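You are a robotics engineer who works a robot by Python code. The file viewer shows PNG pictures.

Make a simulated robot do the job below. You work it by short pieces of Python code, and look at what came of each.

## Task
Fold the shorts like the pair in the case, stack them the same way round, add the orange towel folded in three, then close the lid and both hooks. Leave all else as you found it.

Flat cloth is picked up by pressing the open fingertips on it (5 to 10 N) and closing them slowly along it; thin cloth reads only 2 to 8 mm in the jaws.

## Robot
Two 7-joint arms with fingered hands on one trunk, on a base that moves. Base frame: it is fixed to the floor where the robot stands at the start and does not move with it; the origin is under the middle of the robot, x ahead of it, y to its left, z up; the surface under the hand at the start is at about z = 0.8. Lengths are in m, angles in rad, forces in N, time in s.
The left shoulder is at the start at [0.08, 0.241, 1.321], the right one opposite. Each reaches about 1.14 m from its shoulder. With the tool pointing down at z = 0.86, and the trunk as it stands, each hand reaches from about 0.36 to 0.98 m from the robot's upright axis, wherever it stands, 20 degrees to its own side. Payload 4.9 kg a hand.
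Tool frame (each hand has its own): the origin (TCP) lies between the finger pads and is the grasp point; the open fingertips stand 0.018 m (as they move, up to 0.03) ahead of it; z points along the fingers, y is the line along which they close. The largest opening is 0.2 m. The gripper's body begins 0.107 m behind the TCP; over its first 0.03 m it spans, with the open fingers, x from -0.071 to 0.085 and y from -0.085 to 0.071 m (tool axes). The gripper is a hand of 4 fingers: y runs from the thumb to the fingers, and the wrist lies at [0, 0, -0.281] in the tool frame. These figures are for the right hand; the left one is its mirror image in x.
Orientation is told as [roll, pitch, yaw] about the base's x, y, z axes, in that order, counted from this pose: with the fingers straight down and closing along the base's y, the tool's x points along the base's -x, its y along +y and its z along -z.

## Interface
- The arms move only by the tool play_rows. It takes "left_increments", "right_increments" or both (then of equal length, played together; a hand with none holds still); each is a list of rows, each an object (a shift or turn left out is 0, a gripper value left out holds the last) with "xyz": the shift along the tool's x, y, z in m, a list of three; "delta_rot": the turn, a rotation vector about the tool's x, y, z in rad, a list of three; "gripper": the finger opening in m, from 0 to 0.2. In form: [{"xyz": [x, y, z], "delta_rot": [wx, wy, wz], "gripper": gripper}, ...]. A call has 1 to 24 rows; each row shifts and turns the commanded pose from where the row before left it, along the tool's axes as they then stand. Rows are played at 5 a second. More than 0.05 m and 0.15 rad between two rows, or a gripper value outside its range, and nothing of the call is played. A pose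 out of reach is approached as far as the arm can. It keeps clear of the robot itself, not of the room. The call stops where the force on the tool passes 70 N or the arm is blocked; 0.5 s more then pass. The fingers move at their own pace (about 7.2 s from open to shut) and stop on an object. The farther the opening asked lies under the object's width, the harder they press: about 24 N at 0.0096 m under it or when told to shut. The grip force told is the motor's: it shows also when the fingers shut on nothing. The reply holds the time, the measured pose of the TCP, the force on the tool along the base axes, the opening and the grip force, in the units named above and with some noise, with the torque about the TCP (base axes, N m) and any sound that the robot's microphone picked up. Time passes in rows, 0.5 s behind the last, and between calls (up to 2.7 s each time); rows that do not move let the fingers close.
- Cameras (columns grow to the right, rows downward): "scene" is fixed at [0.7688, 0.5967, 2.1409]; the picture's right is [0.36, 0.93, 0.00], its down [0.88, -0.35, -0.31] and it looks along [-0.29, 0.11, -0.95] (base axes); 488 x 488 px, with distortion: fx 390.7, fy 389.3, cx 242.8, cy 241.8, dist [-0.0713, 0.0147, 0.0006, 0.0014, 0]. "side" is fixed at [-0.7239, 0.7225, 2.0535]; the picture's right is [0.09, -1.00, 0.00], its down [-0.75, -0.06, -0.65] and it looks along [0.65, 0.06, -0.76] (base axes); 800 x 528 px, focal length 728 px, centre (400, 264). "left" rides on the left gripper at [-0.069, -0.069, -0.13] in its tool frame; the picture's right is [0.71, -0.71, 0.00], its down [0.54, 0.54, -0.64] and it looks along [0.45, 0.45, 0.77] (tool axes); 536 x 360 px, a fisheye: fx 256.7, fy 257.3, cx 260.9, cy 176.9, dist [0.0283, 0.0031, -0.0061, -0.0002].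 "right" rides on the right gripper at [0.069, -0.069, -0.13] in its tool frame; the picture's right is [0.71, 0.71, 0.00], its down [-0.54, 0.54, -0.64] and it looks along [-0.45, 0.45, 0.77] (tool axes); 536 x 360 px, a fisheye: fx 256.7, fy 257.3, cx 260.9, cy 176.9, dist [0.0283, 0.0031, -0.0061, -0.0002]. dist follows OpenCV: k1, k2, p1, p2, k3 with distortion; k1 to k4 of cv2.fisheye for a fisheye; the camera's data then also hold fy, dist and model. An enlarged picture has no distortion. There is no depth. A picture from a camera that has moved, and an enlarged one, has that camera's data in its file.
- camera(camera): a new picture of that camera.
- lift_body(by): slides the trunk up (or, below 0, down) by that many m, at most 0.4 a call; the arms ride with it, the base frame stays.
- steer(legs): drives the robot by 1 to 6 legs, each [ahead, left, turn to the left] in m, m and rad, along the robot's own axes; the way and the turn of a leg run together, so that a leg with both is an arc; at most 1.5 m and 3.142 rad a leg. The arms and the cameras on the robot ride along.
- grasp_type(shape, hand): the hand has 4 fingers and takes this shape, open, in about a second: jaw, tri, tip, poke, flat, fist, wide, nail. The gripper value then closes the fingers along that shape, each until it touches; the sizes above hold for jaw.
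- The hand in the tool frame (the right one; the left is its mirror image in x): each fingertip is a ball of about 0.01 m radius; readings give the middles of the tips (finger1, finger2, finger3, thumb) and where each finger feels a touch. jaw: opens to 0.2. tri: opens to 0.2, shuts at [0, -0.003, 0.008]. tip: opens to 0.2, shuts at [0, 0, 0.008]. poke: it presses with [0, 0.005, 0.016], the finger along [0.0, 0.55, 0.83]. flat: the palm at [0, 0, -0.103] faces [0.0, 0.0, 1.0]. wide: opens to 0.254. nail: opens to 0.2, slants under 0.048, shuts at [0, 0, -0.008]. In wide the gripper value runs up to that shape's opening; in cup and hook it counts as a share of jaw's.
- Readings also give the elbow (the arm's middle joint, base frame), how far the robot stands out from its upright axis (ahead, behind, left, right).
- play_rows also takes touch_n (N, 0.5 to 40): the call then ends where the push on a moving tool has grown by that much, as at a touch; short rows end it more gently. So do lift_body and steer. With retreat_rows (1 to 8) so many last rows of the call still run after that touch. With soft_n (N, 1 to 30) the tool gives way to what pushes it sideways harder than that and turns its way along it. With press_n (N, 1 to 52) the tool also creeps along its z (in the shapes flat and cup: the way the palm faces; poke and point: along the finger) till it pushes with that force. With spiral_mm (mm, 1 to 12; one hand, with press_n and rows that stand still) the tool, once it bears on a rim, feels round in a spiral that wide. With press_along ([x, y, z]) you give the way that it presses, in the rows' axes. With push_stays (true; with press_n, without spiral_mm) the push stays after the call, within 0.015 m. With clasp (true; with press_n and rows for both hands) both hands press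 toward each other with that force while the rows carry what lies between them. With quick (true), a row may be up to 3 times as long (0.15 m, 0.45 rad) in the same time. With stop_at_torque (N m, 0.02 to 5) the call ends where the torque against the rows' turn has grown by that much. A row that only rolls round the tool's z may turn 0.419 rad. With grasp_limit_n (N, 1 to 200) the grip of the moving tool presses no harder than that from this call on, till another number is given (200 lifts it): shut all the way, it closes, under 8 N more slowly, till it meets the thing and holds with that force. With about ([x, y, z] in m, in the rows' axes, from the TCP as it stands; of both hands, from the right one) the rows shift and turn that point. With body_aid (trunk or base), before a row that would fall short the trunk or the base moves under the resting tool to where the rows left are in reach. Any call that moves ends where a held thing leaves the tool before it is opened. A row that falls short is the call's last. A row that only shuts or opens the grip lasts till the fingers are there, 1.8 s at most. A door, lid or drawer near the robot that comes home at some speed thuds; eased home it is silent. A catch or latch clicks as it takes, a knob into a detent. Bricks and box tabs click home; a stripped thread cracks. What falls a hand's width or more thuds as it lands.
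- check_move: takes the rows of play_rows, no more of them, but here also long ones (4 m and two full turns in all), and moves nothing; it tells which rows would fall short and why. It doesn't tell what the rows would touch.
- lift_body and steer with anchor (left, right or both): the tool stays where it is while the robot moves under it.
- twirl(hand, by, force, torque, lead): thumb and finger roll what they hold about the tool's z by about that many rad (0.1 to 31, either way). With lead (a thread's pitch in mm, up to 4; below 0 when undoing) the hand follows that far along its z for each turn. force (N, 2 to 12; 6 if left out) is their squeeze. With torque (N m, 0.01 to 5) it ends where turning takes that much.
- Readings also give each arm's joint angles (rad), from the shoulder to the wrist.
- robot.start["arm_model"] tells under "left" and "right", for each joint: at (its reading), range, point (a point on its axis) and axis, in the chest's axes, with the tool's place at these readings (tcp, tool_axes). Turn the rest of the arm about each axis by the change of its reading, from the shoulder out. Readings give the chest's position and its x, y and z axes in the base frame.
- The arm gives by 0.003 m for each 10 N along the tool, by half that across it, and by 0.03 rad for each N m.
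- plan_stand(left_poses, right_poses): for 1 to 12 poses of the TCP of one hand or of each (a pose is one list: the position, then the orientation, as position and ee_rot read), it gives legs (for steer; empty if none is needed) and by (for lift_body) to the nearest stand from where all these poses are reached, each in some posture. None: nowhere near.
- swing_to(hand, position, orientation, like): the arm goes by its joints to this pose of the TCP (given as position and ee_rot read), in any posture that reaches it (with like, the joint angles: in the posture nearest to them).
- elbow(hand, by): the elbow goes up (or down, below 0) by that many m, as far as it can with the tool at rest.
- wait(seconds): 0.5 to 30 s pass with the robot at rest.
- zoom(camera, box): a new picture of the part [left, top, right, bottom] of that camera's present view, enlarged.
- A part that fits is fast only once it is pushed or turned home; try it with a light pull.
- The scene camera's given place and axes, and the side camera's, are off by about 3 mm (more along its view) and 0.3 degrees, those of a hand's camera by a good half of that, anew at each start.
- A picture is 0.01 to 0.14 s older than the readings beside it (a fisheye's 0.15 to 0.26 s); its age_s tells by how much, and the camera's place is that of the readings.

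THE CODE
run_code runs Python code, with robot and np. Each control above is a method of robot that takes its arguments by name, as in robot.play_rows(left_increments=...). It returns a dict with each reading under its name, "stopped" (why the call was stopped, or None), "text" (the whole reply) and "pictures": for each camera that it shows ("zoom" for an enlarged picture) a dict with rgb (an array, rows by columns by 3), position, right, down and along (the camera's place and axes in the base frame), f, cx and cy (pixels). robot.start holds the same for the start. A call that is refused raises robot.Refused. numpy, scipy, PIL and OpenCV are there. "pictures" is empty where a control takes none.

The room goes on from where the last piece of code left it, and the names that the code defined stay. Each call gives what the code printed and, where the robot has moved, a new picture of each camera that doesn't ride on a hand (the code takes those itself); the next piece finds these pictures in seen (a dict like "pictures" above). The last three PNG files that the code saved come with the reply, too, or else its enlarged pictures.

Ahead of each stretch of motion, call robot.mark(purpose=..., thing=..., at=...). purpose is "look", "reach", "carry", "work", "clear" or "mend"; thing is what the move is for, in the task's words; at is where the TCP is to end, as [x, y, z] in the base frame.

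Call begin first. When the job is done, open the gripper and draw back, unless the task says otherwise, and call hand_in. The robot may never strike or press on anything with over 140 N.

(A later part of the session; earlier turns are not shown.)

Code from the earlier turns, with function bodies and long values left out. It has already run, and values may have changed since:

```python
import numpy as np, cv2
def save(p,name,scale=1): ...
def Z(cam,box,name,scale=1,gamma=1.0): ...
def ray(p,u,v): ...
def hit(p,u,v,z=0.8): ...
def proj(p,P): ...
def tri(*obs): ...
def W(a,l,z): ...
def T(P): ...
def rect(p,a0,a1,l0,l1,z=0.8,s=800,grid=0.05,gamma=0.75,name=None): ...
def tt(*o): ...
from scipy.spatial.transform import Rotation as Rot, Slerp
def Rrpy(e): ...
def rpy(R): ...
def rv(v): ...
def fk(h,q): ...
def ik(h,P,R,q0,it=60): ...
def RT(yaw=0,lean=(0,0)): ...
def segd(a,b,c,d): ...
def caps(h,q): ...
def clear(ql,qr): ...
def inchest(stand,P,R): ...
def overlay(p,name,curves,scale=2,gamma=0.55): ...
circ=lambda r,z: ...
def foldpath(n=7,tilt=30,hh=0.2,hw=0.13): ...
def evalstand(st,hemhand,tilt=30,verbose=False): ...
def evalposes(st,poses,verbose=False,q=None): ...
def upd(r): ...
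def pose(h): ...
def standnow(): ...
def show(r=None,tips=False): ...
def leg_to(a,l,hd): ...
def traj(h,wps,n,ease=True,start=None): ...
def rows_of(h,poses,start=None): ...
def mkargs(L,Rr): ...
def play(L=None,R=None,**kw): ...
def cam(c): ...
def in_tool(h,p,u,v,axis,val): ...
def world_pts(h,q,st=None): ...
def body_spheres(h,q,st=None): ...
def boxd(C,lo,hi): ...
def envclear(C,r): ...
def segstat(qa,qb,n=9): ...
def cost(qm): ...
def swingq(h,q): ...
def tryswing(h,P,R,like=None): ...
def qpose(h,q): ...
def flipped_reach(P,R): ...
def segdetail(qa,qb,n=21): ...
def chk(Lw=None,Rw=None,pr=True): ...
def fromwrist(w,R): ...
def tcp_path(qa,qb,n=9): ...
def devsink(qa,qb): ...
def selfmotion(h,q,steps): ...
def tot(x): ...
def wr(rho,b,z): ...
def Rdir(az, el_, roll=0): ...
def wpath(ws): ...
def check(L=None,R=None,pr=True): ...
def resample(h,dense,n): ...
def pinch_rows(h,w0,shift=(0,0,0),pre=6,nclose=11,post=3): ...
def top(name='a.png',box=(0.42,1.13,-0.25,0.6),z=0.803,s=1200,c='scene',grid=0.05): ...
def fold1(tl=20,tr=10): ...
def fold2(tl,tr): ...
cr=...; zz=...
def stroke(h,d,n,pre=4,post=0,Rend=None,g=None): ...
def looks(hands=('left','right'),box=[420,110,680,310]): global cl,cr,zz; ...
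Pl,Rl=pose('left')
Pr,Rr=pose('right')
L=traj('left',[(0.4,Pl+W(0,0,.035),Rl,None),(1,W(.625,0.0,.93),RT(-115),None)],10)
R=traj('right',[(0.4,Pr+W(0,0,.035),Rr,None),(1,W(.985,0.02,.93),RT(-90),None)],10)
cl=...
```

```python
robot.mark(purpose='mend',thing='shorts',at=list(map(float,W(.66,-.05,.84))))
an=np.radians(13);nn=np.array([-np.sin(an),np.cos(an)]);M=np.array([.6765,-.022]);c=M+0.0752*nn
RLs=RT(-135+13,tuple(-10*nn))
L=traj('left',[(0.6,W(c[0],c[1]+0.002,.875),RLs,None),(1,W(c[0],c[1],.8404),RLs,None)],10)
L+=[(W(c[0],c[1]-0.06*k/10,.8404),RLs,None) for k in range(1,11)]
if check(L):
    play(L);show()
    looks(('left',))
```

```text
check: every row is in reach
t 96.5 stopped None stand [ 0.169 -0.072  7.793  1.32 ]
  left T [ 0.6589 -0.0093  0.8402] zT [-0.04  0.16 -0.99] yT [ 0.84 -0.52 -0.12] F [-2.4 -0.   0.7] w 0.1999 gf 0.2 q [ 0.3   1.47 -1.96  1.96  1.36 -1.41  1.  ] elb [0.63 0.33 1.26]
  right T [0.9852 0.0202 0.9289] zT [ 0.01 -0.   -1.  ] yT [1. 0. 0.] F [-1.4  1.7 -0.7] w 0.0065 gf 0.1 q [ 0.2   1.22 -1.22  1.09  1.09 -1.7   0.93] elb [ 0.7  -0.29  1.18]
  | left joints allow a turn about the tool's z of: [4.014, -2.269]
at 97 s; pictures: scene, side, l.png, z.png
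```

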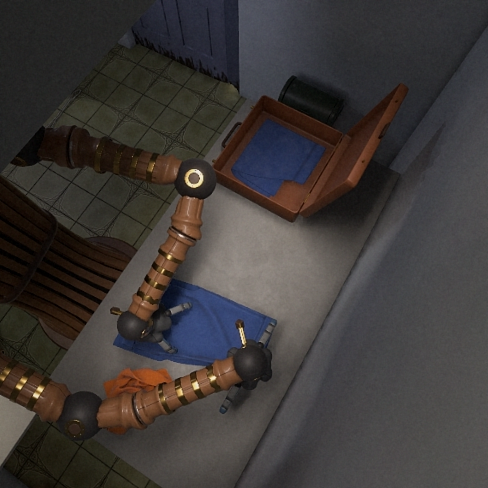

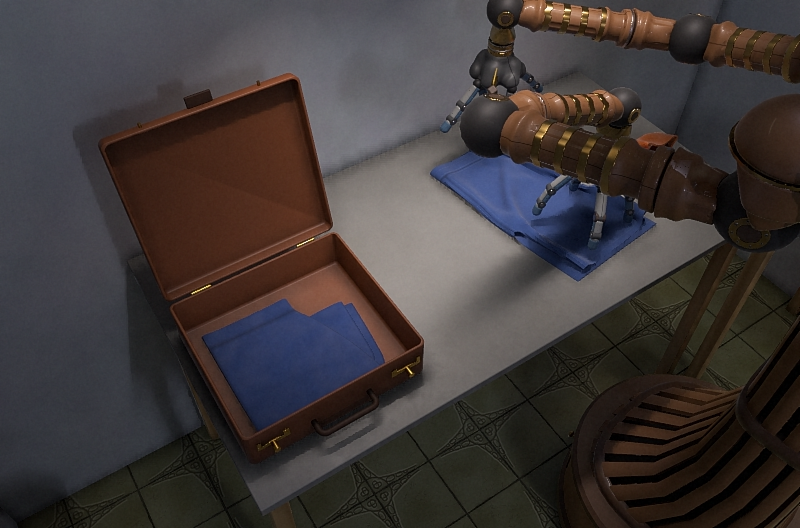

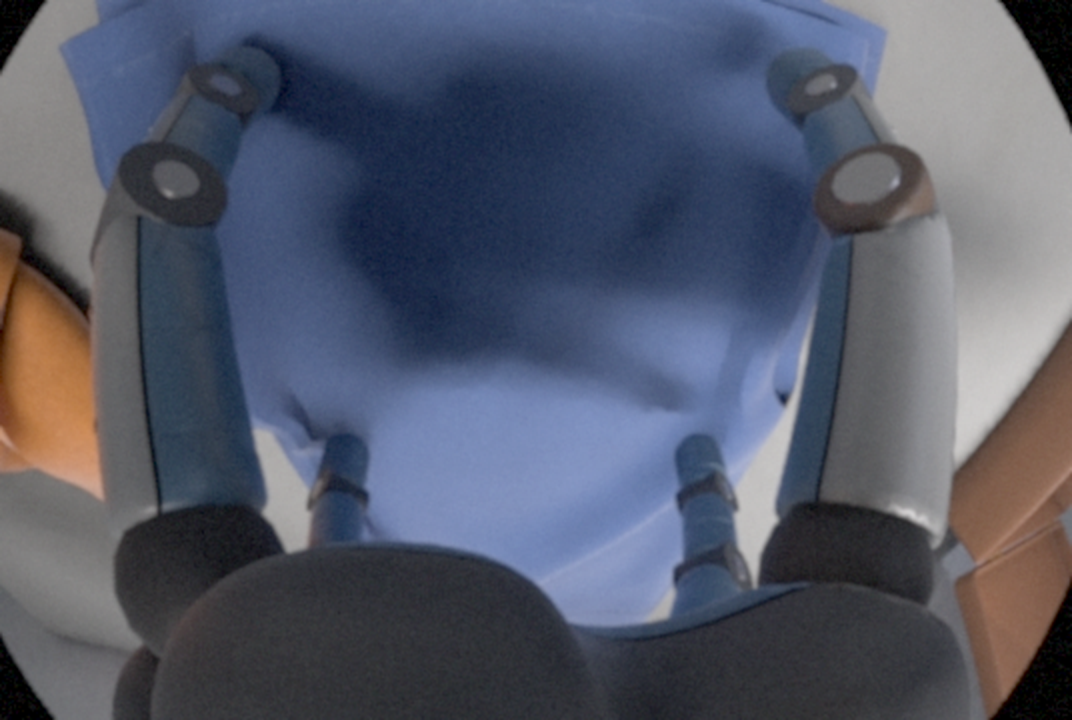

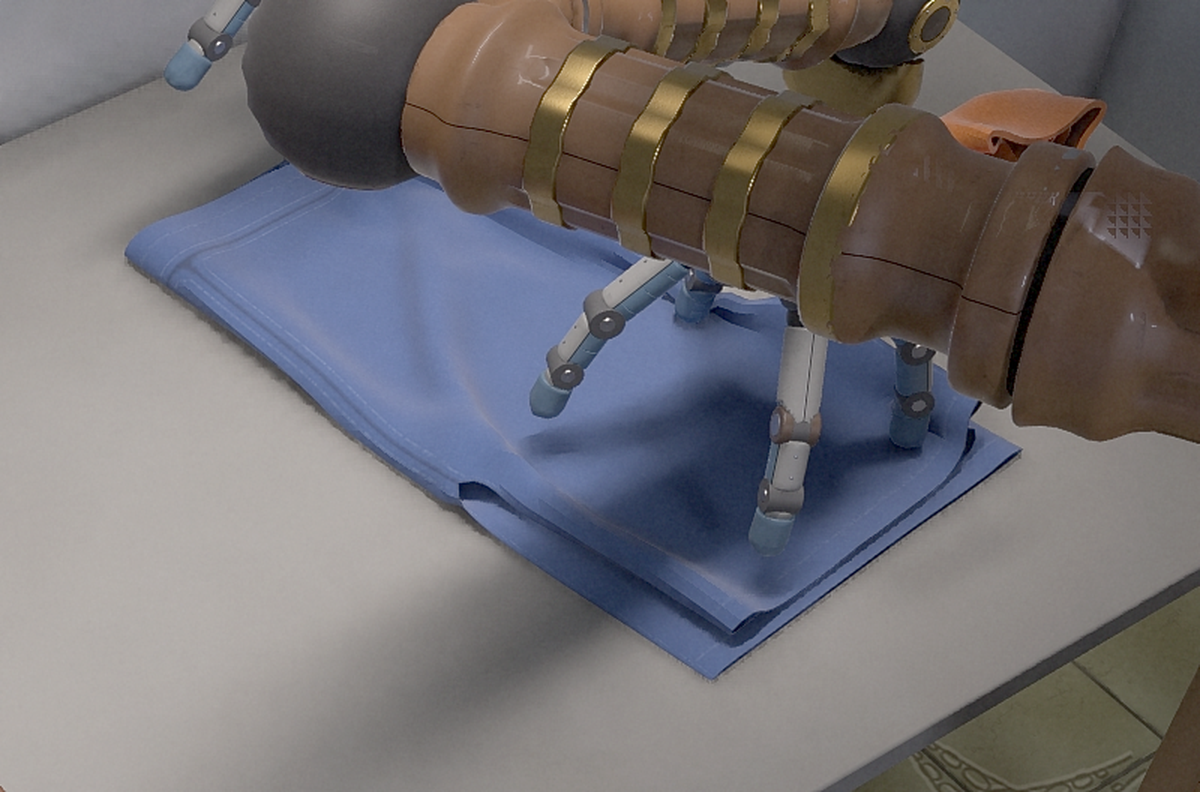

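```python
Pl,Rl=pose('left')
L=[(Pl+W(0.035*k/7,-0.02*k/7,0.003*k/7),Rl,None) for k in range(1,8)]
L+=traj('left',[(0.35,L[-1][0]+W(0,0,0.04),Rl,None),(1,W(.70,.13,.96),RT(-105),None)],11,start=L[-1][:2])
if check(L):
    play(L);show()
    looks(('right',));top('a.png',box=(0.45,1.1,-0.3,0.35),s=1400)
```

```text
check: every row is in reach
t 101.0 stopped None stand [ 0.169 -0.072  7.793  1.32 ]
  left T [0.6995 0.131  0.9606] zT [ 0.01 -0.   -1.  ] yT [ 0.97 -0.26  0.01] F [-2.7  0.2 -1. ] w 0.1996 gf 0.0 q [ 0.75  1.61 -1.78  2.13  1.48 -1.37  0.98] elb [0.52 0.5  1.33]
  right T [0.9854 0.0208 0.9287] zT [ 0.01 -0.   -1.  ] yT [1. 0. 0.] F [-2.4  1.3 -0.5] w 0.0065 gf 0.1 q [ 0.2   1.22 -1.23  1.09  1.09 -1.69  0.93] elb [ 0.7  -0.29  1.18]
  | left joints allow a turn about the tool's z of: [3.84, -2.094]
at 101 s; pictures: scene, side, r.png, z.png, a.png
```

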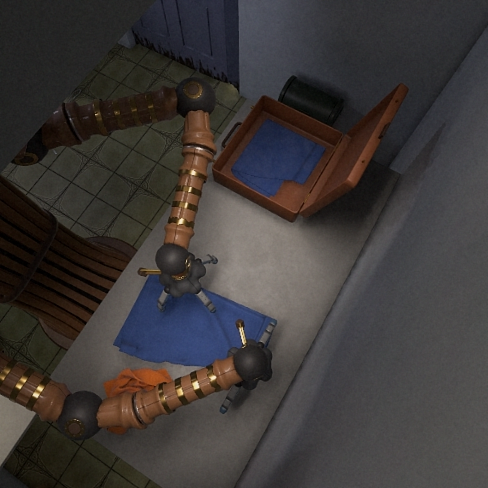

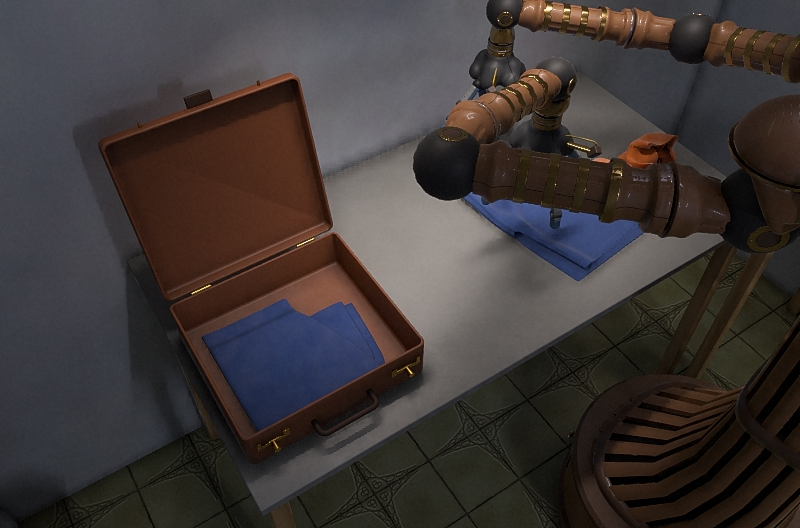

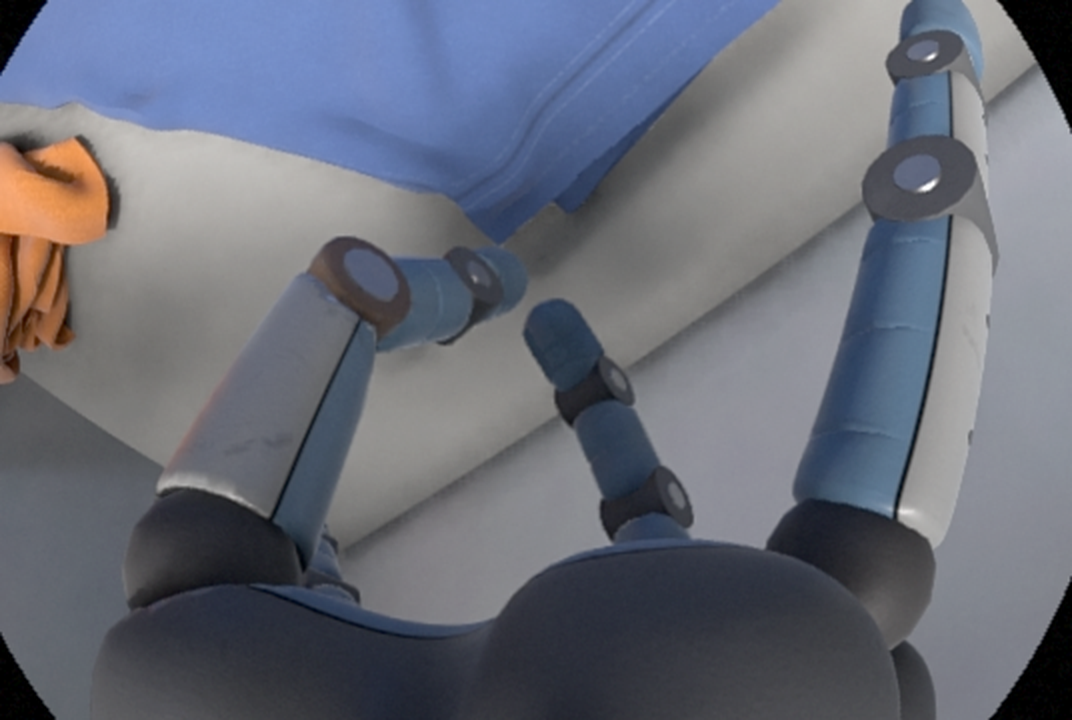

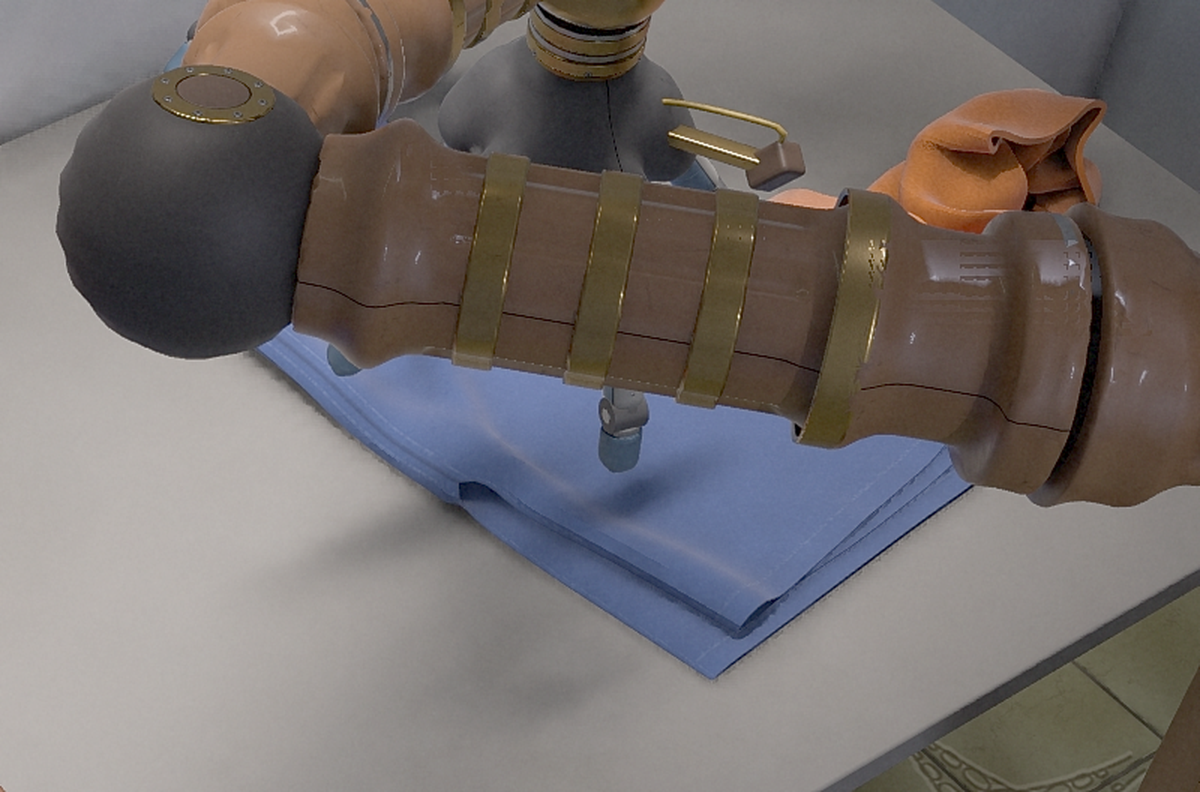

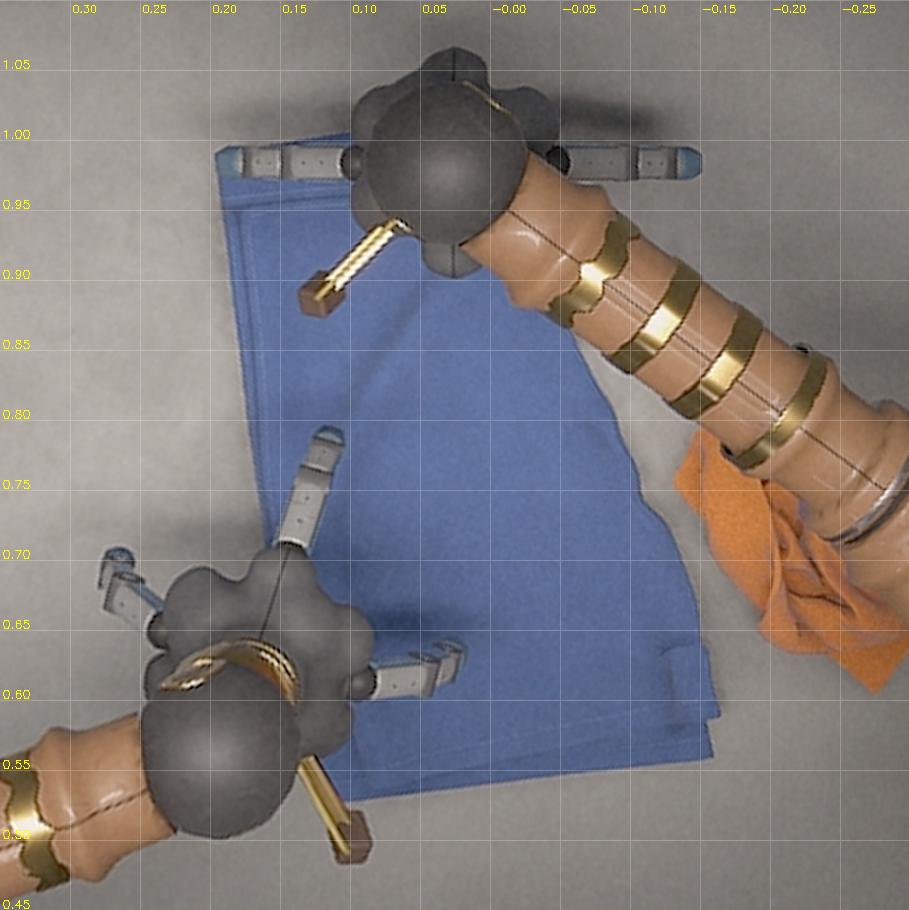

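```python
an=np.radians(7.3);uu=np.array([np.cos(an),np.sin(an)]);nn=np.array([-np.sin(an),np.cos(an)])
C0=np.array([.729,.1617])
cL=C0-0.035*nn+0.040*nn; cR=C0-0.241*nn+0.040*nn
RL2=RT(-135+7.3,tuple(-10*nn));RR2=RT(-45+7.3,tuple(-10*nn))
robot.mark(purpose='reach',thing='shorts',at=list(map(float,W(*cR,.83))))
L=traj('left',[(0.65,W(*cL,.90),RL2,0.1),(1,W(*cL,.839),RL2,0.1)],20)
R=traj('right',[(0.68,W(cR[0]+.01,cR[1],.905),RR2,0.1),(1,W(*cR,.839),RR2,0.1)],20)
Lc=L+[(W(*(cL-.033*nn),.824),RL2,0.),(W(*(cL-.033*nn),1.2),RL2,0.)];Rc_=R+[(W(*(cR-.033*nn),.824),RR2,0.),(W(*(cR-.033*nn),1.2),RR2,0.)]
check(Lc,Rc_)
```

```text
check: every row is in reach
at 101 s; pictures: scene, side
```

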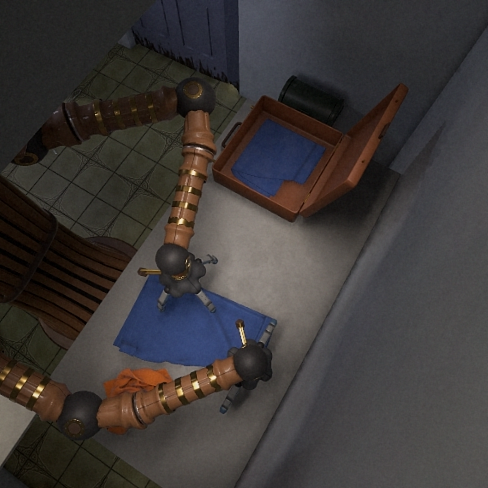

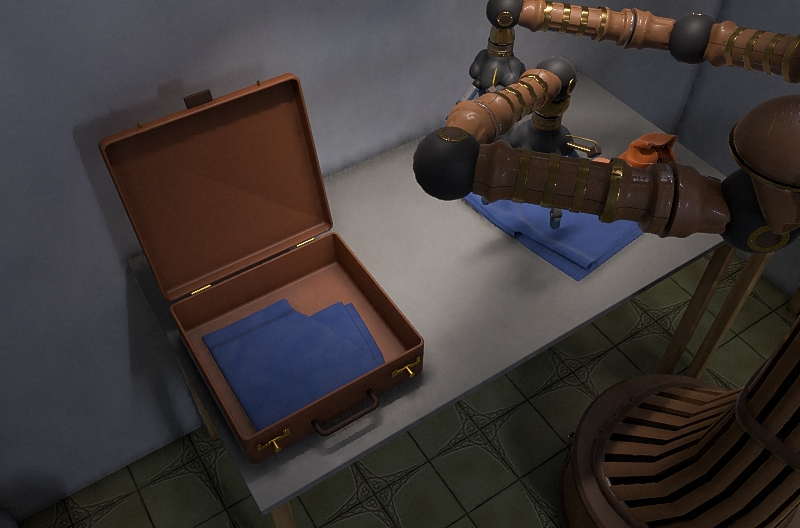

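```python
upd(robot.grasp_type(shape='jaw',hand='right'))
L=traj('left',[(0.65,W(*cL,.90),RL2,0.1),(1,W(*cL,.839),RL2,0.1)],20)
R=traj('right',[(0.68,W(cR[0]+.01,cR[1],.905),RR2,0.1),(1,W(*cR,.839),RR2,0.1)],20)
if check(L,R):
    play(L,R);show(tips=True);looks()
```

```text
check: every row is in reach
t 106.4 stopped None stand [ 0.169 -0.072  7.793  1.322]
  left T [0.7295 0.1658 0.8393] zT [-0.02  0.17 -0.98] yT [ 0.79 -0.6  -0.12] F [-1.9 -1.   0.7] w 0.0993 gf 0.1 q [ 0.62  1.52 -2.01  1.92  1.32 -1.35  0.57] elb [0.56 0.46 1.28]
    tips [[-0.0591, -0.0002, 0.0084], [-0.0005, 0.0593, 0.0088], [0.06, -0.0001, 0.0077], [0.0, -0.0598, 0.0078]]
  right T [ 0.7546 -0.0387  0.8382] zT [-0.02  0.17 -0.98] yT [0.61 0.78 0.13] F [-0.5 -0.2  0. ] w 0.0988 gf 0.0 q [ 0.73  0.94 -1.57  1.92  1.03 -1.61  0.36] elb [ 0.6  -0.47  1.06]
    tips [[0.0604, 0.0, 0.0072], [0.0, 0.0612, 0.0083], [-0.0591, 0.0008, 0.0082], [-0.0003, -0.0598, 0.0086]]
  | left joints allow a turn about the tool's z of: [3.491, -2.793]
  | right joints allow a turn about the tool's z of: [2.967, -3.491]
at 106 s; pictures: scene, side, l.png, r.png, z.png
```

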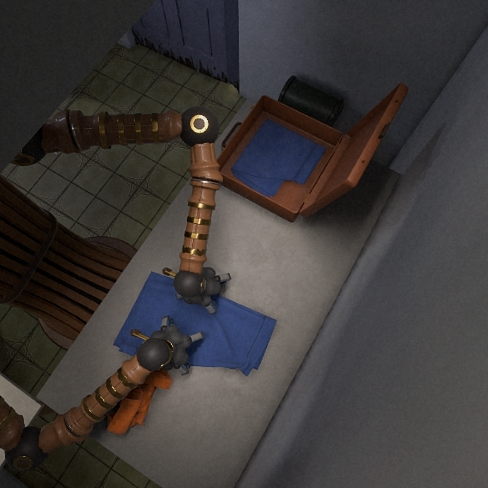

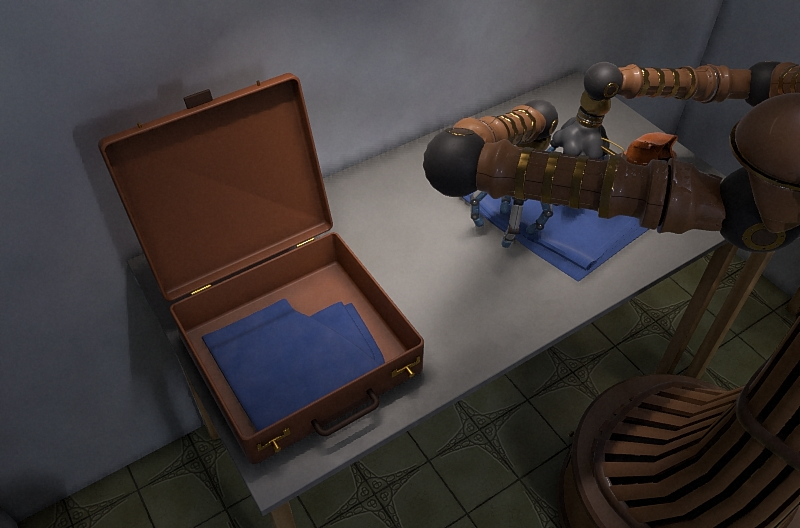

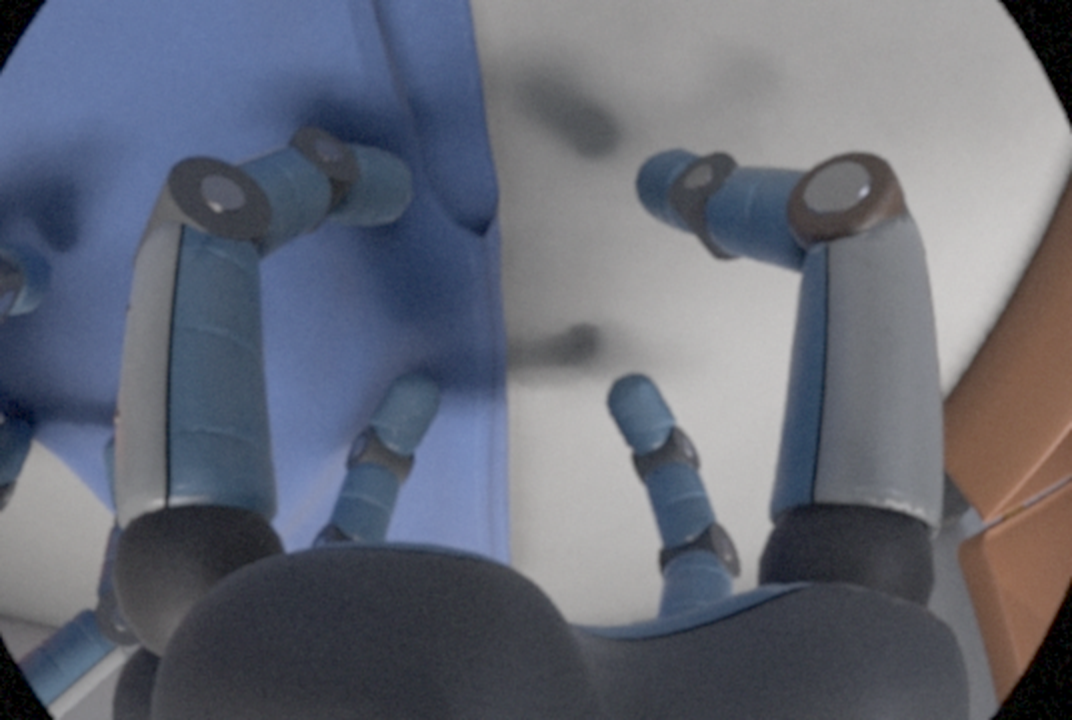

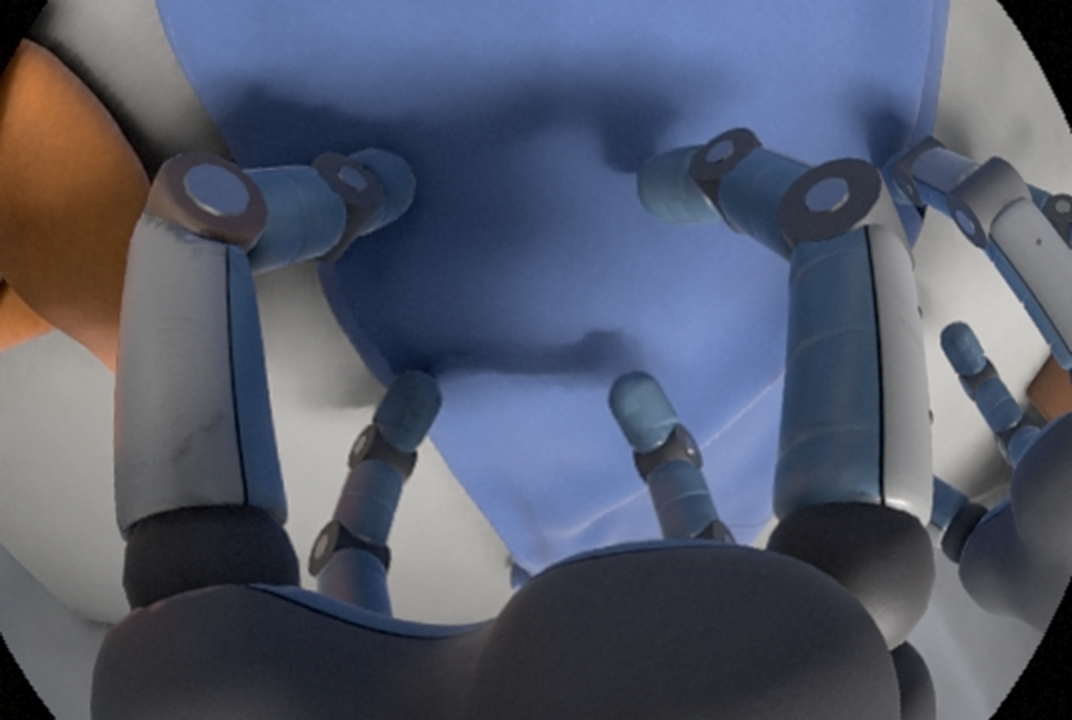

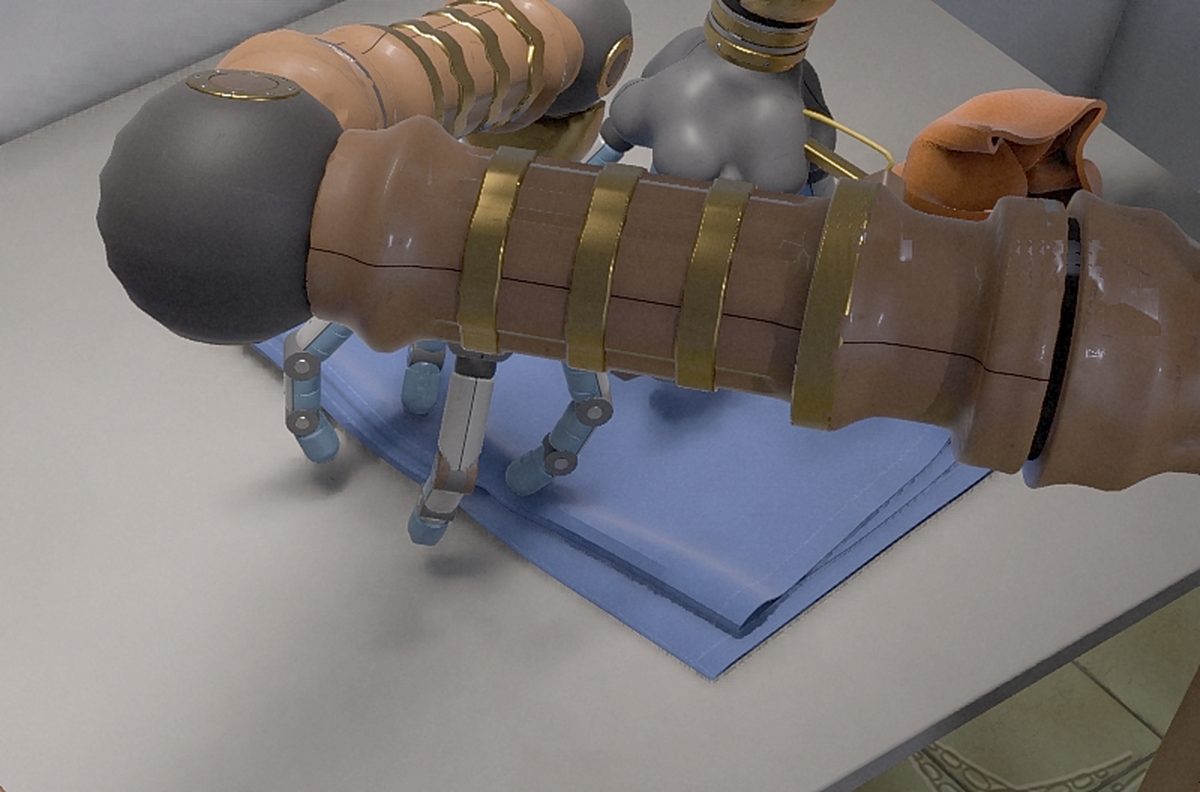

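```python
def pinch2(h,w0,pre_shift,shift,pre=5,nclose=17,post=2):
    P,R_=pose(h);out=[]
    for k in range(1,pre+1): out.append((P+W(*pre_shift)*min(1,k/2),R_,None))
    P=out[-1][0]
    for k in range(1,nclose+1): out.append((P+W(*shift)*k/nclose,R_,max(0.0,w0*(1-k/nclose))))
    return out+[(out[-1][0],R_,0.0)]*post
robot.mark(purpose='work',thing='shorts',at=list(map(float,W(*(cR-.02*nn),.823))))
sh=(*(-0.03*nn),-0.005)
L=pinch2('left',0.1,(*(0.003*nn),-0.002),sh);R=pinch2('right',0.1,(*(0.012*nn),-0.002),sh)
if check(L,R):
    play(L,R,press_n=8);show(tips=True);looks()
```

```text
check: every row is in reach
t 111.5 stopped None stand [ 0.169 -0.072  7.793  1.322]
  left T [0.7321 0.1398 0.8254] zT [-0.02  0.17 -0.99] yT [ 0.79 -0.6  -0.12] F [-1.7 -0.1  7.6] w 0.0132 gf 24.1 q [ 0.57  1.48 -2.    1.88  1.3  -1.36  0.59] elb [0.57 0.44 1.27]
    tips [[-0.0156, 0.0, 0.0057], [0.0025, 0.0132, 0.0045], [0.0075, -0.0002, 0.0038], [-0.0004, -0.0105, 0.0066]]
  right T [ 0.7556 -0.0517  0.8178] zT [-0.02  0.18 -0.98] yT [0.61 0.78 0.13] F [-2.3  7.   9.6] w 0.0298 gf 24.1 q [ 0.77  0.91 -1.6   1.9   1.01 -1.59  0.31] elb [ 0.58 -0.48  1.05]
    tips [[0.0084, 0.0002, -0.0001], [-0.0005, 0.0107, 0.0003], [-0.0105, 0.0017, 0.0], [-0.0001, -0.0137, 0.0022]]
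  | left_mean force: [-0.88, -0.63, 5.43]
  | right_mean force: [-6.11, 4.12, 11.02]
  | left joints allow a turn about the tool's z of: [3.491, -2.793]
  | right joints allow a turn about the tool's z of: [3.142, -3.491]
at 112 s; pictures: scene, side, l.png, r.png, z.png
```

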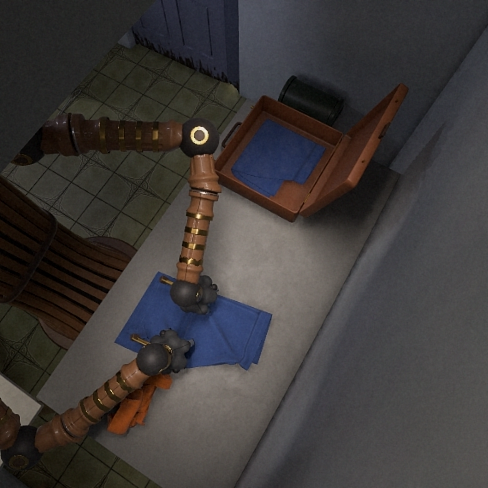

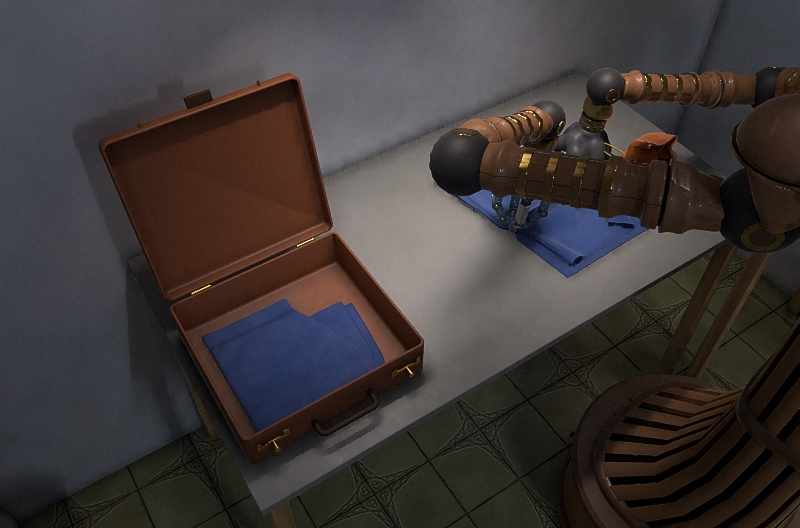

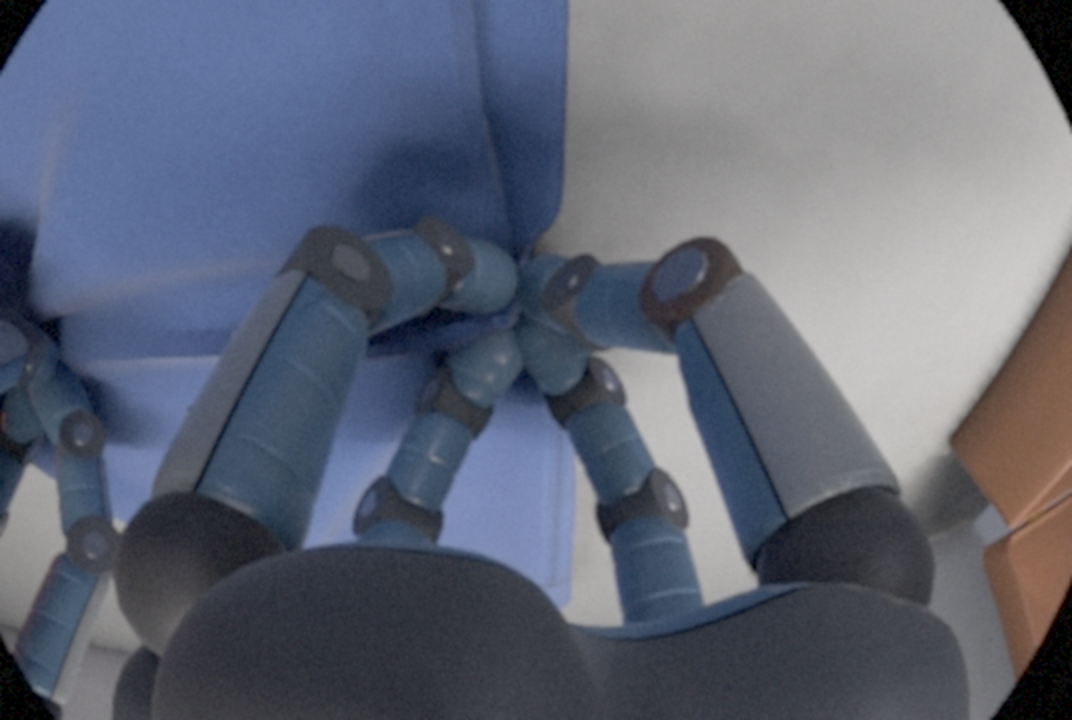

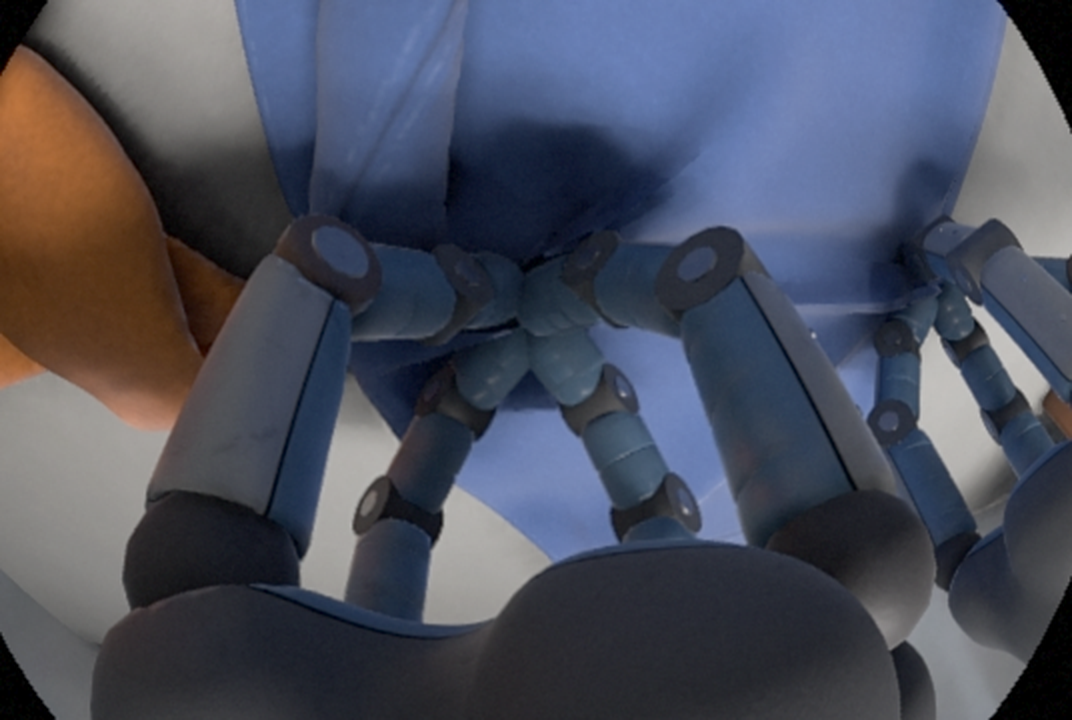

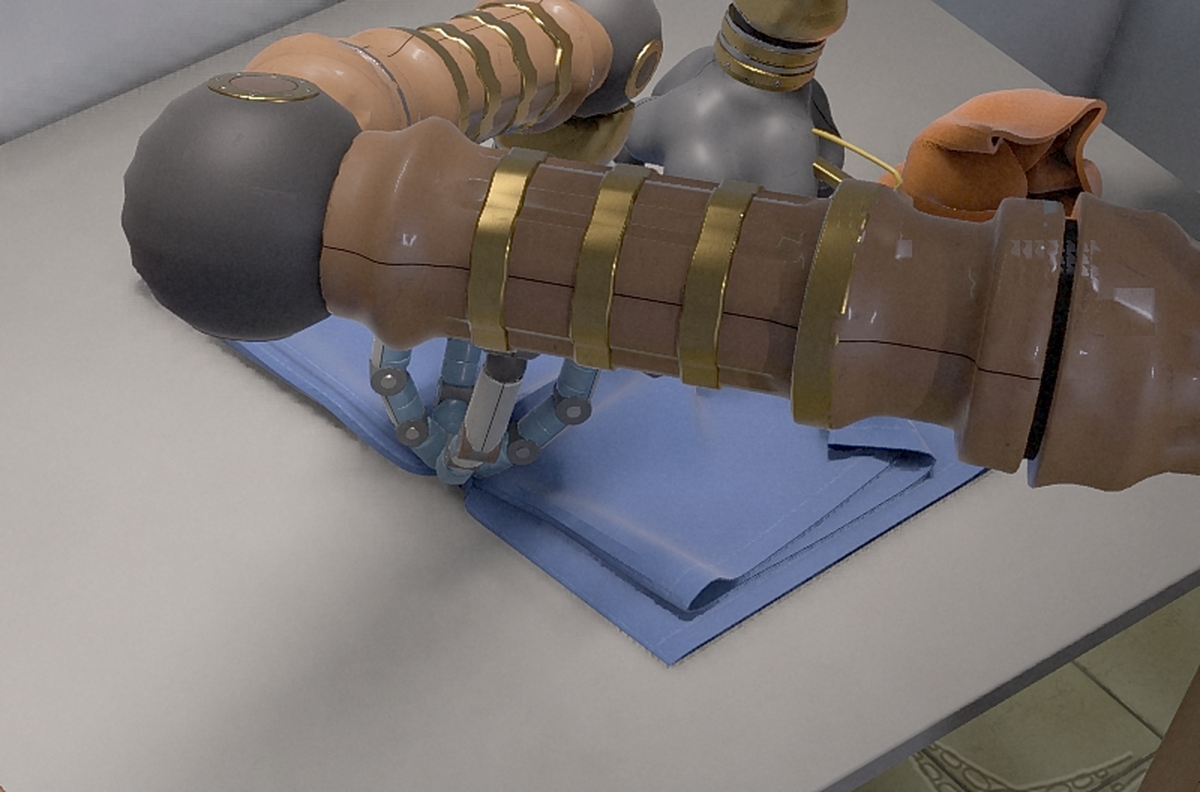

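```python
top('a.png',box=(0.48,1.06,-0.25,0.28),s=1700,z=0.806,grid=0.02)
Z('right',[130,80,370,250],'r.png',2,0.45);Z('left',[130,80,370,250],'l.png',2,0.45);
```

```text
at 112 s; pictures: a.png, r.png, l.png
```

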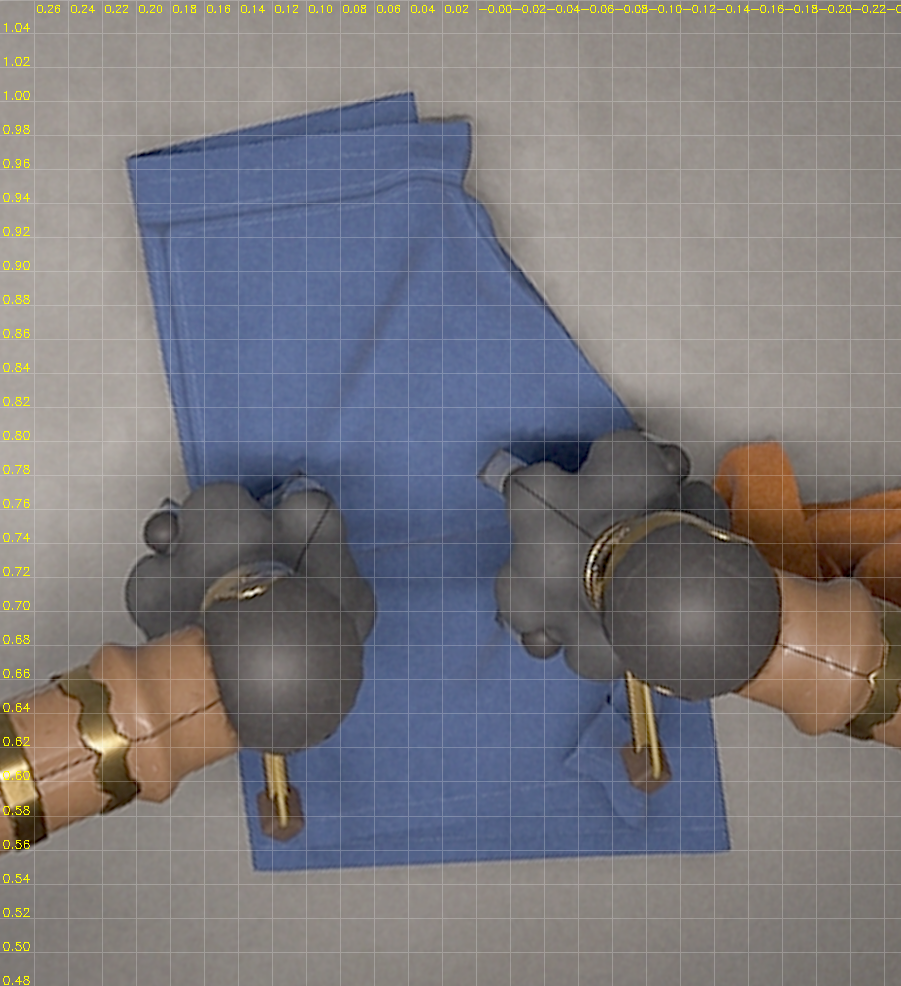

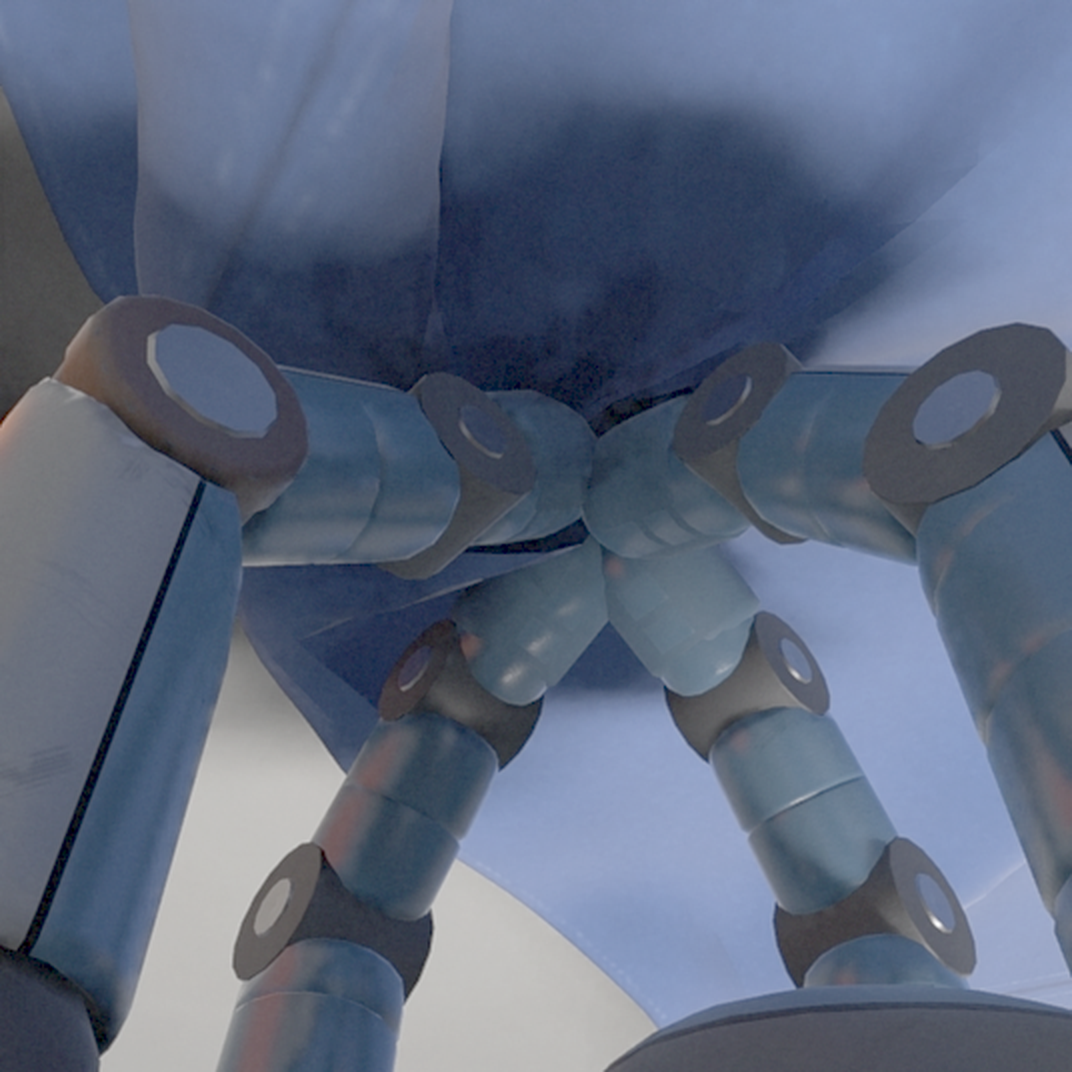

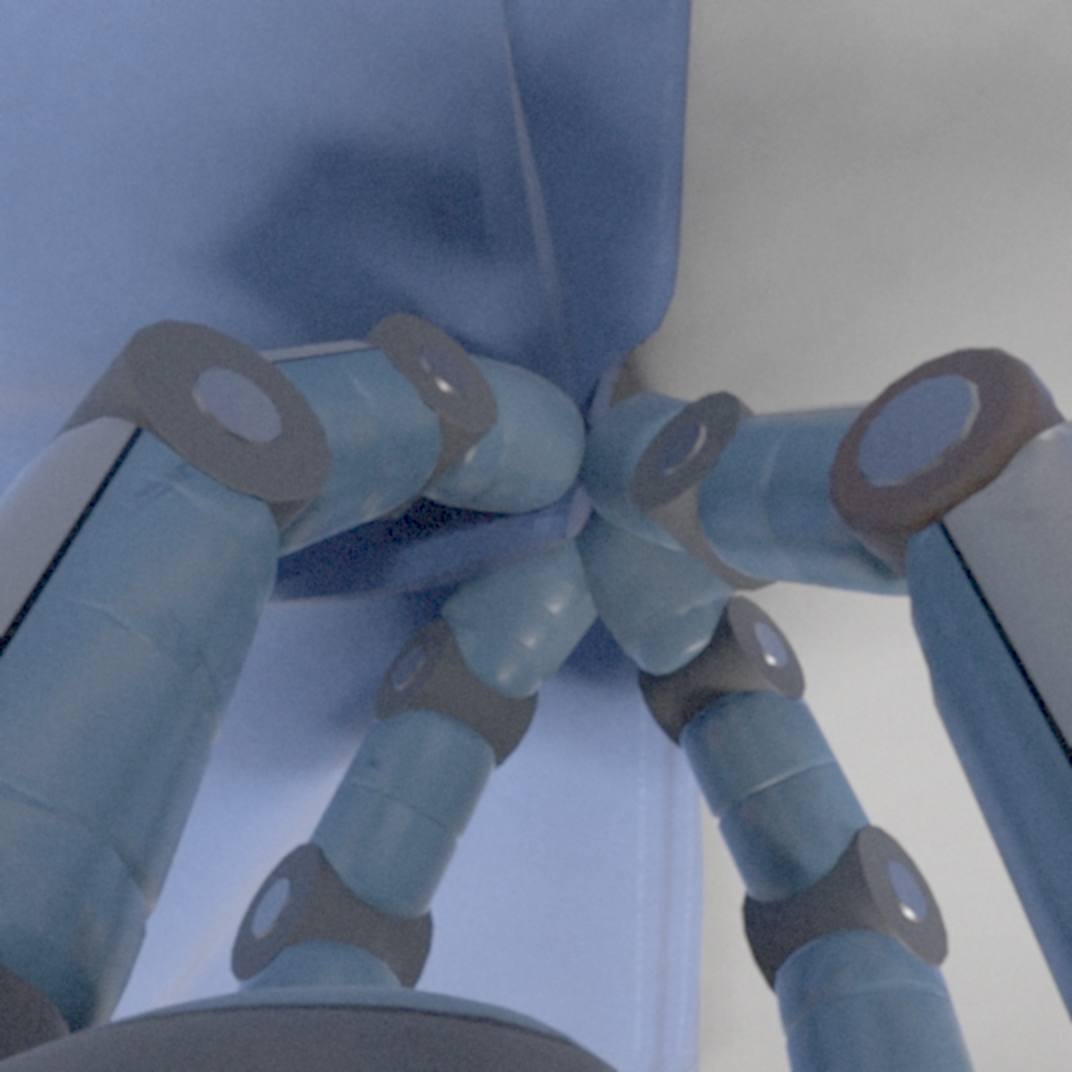

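```python
robot.mark(purpose='mend',thing='shorts',at=list(map(float,W(.752,-.045,.865))))
Pr,Rr=pose('right')
R=traj('right',[(0.4,Pr+W(0,0.002,0.008),Rr,0.0),(1,Pr+W(-0.003,0.022,0.014),Rr,0.0)],6)
play(None,R);show(tips=True)
Pr,Rr=pose('right')
R=[(Pr,Rr,0.1)]*3+traj('right',[(0.5,Pr+W(0,-0.003,0.03),Rr,0.1),(1,W(.752,-.052,.875),RR2,0.1)],10)
play(None,R);show();looks(('right',),None)
rect(cr,0.58,0.92,-0.2,0.12,0.806,2800,0.02,0.5,'b.png');
```

```text
t 114.0 stopped None stand [ 0.169 -0.072  7.793  1.322]
  left T [0.7321 0.1398 0.8254] zT [-0.02  0.17 -0.99] yT [ 0.79 -0.6  -0.12] F [-0.8 -0.2  6.7] w 0.0132 gf 24.3 q [ 0.57  1.49 -2.    1.88  1.3  -1.36  0.6 ] elb [0.57 0.44 1.27]
    tips [[-0.0156, 0.0, 0.0057], [0.0025, 0.0132, 0.0045], [0.0075, -0.0002, 0.0038], [-0.0004, -0.0105, 0.0066]]
  right T [ 0.7531 -0.0314  0.8277] zT [-0.02  0.17 -0.98] yT [0.61 0.78 0.13] F [-0.7 -0.9 -1.2] w 0.0274 gf 23.9 q [ 0.72  0.91 -1.57  1.9   1.01 -1.61  0.35] elb [ 0.6  -0.46  1.05]
    tips [[0.0085, -0.0008, 0.0004], [-0.0005, 0.0107, 0.0003], [-0.0109, 0.0017, 0.0015], [0.0007, -0.0139, 0.0021]]
  | right joints allow a turn about the tool's z of: [2.967, -3.491]
t 117.8 stopped None stand [ 0.169 -0.072  7.793  1.322]
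  left T [0.7321 0.1398 0.8254] zT [-0.02  0.17 -0.98] yT [ 0.79 -0.6  -0.12] F [-0.6  0.2  6.5] w 0.0132 gf 24.2 q [ 0.57  1.49 -2.    1.88  1.3  -1.36  0.6 ] elb [0.57 0.44 1.27]
  right T [ 0.7518 -0.0521  0.8747] zT [-0.03  0.17 -0.98] yT [0.61 0.78 0.12] F [ 0.1  0.1 -1.3] w 0.0998 gf 0.1 q [ 0.75  0.96 -1.52  1.97  1.08 -1.68  0.37] elb [ 0.6  -0.48  1.07]
  | right joints allow a turn about the tool's z of: [2.793, -3.491]
at 118 s; pictures: scene, side, r.png, b.png
```

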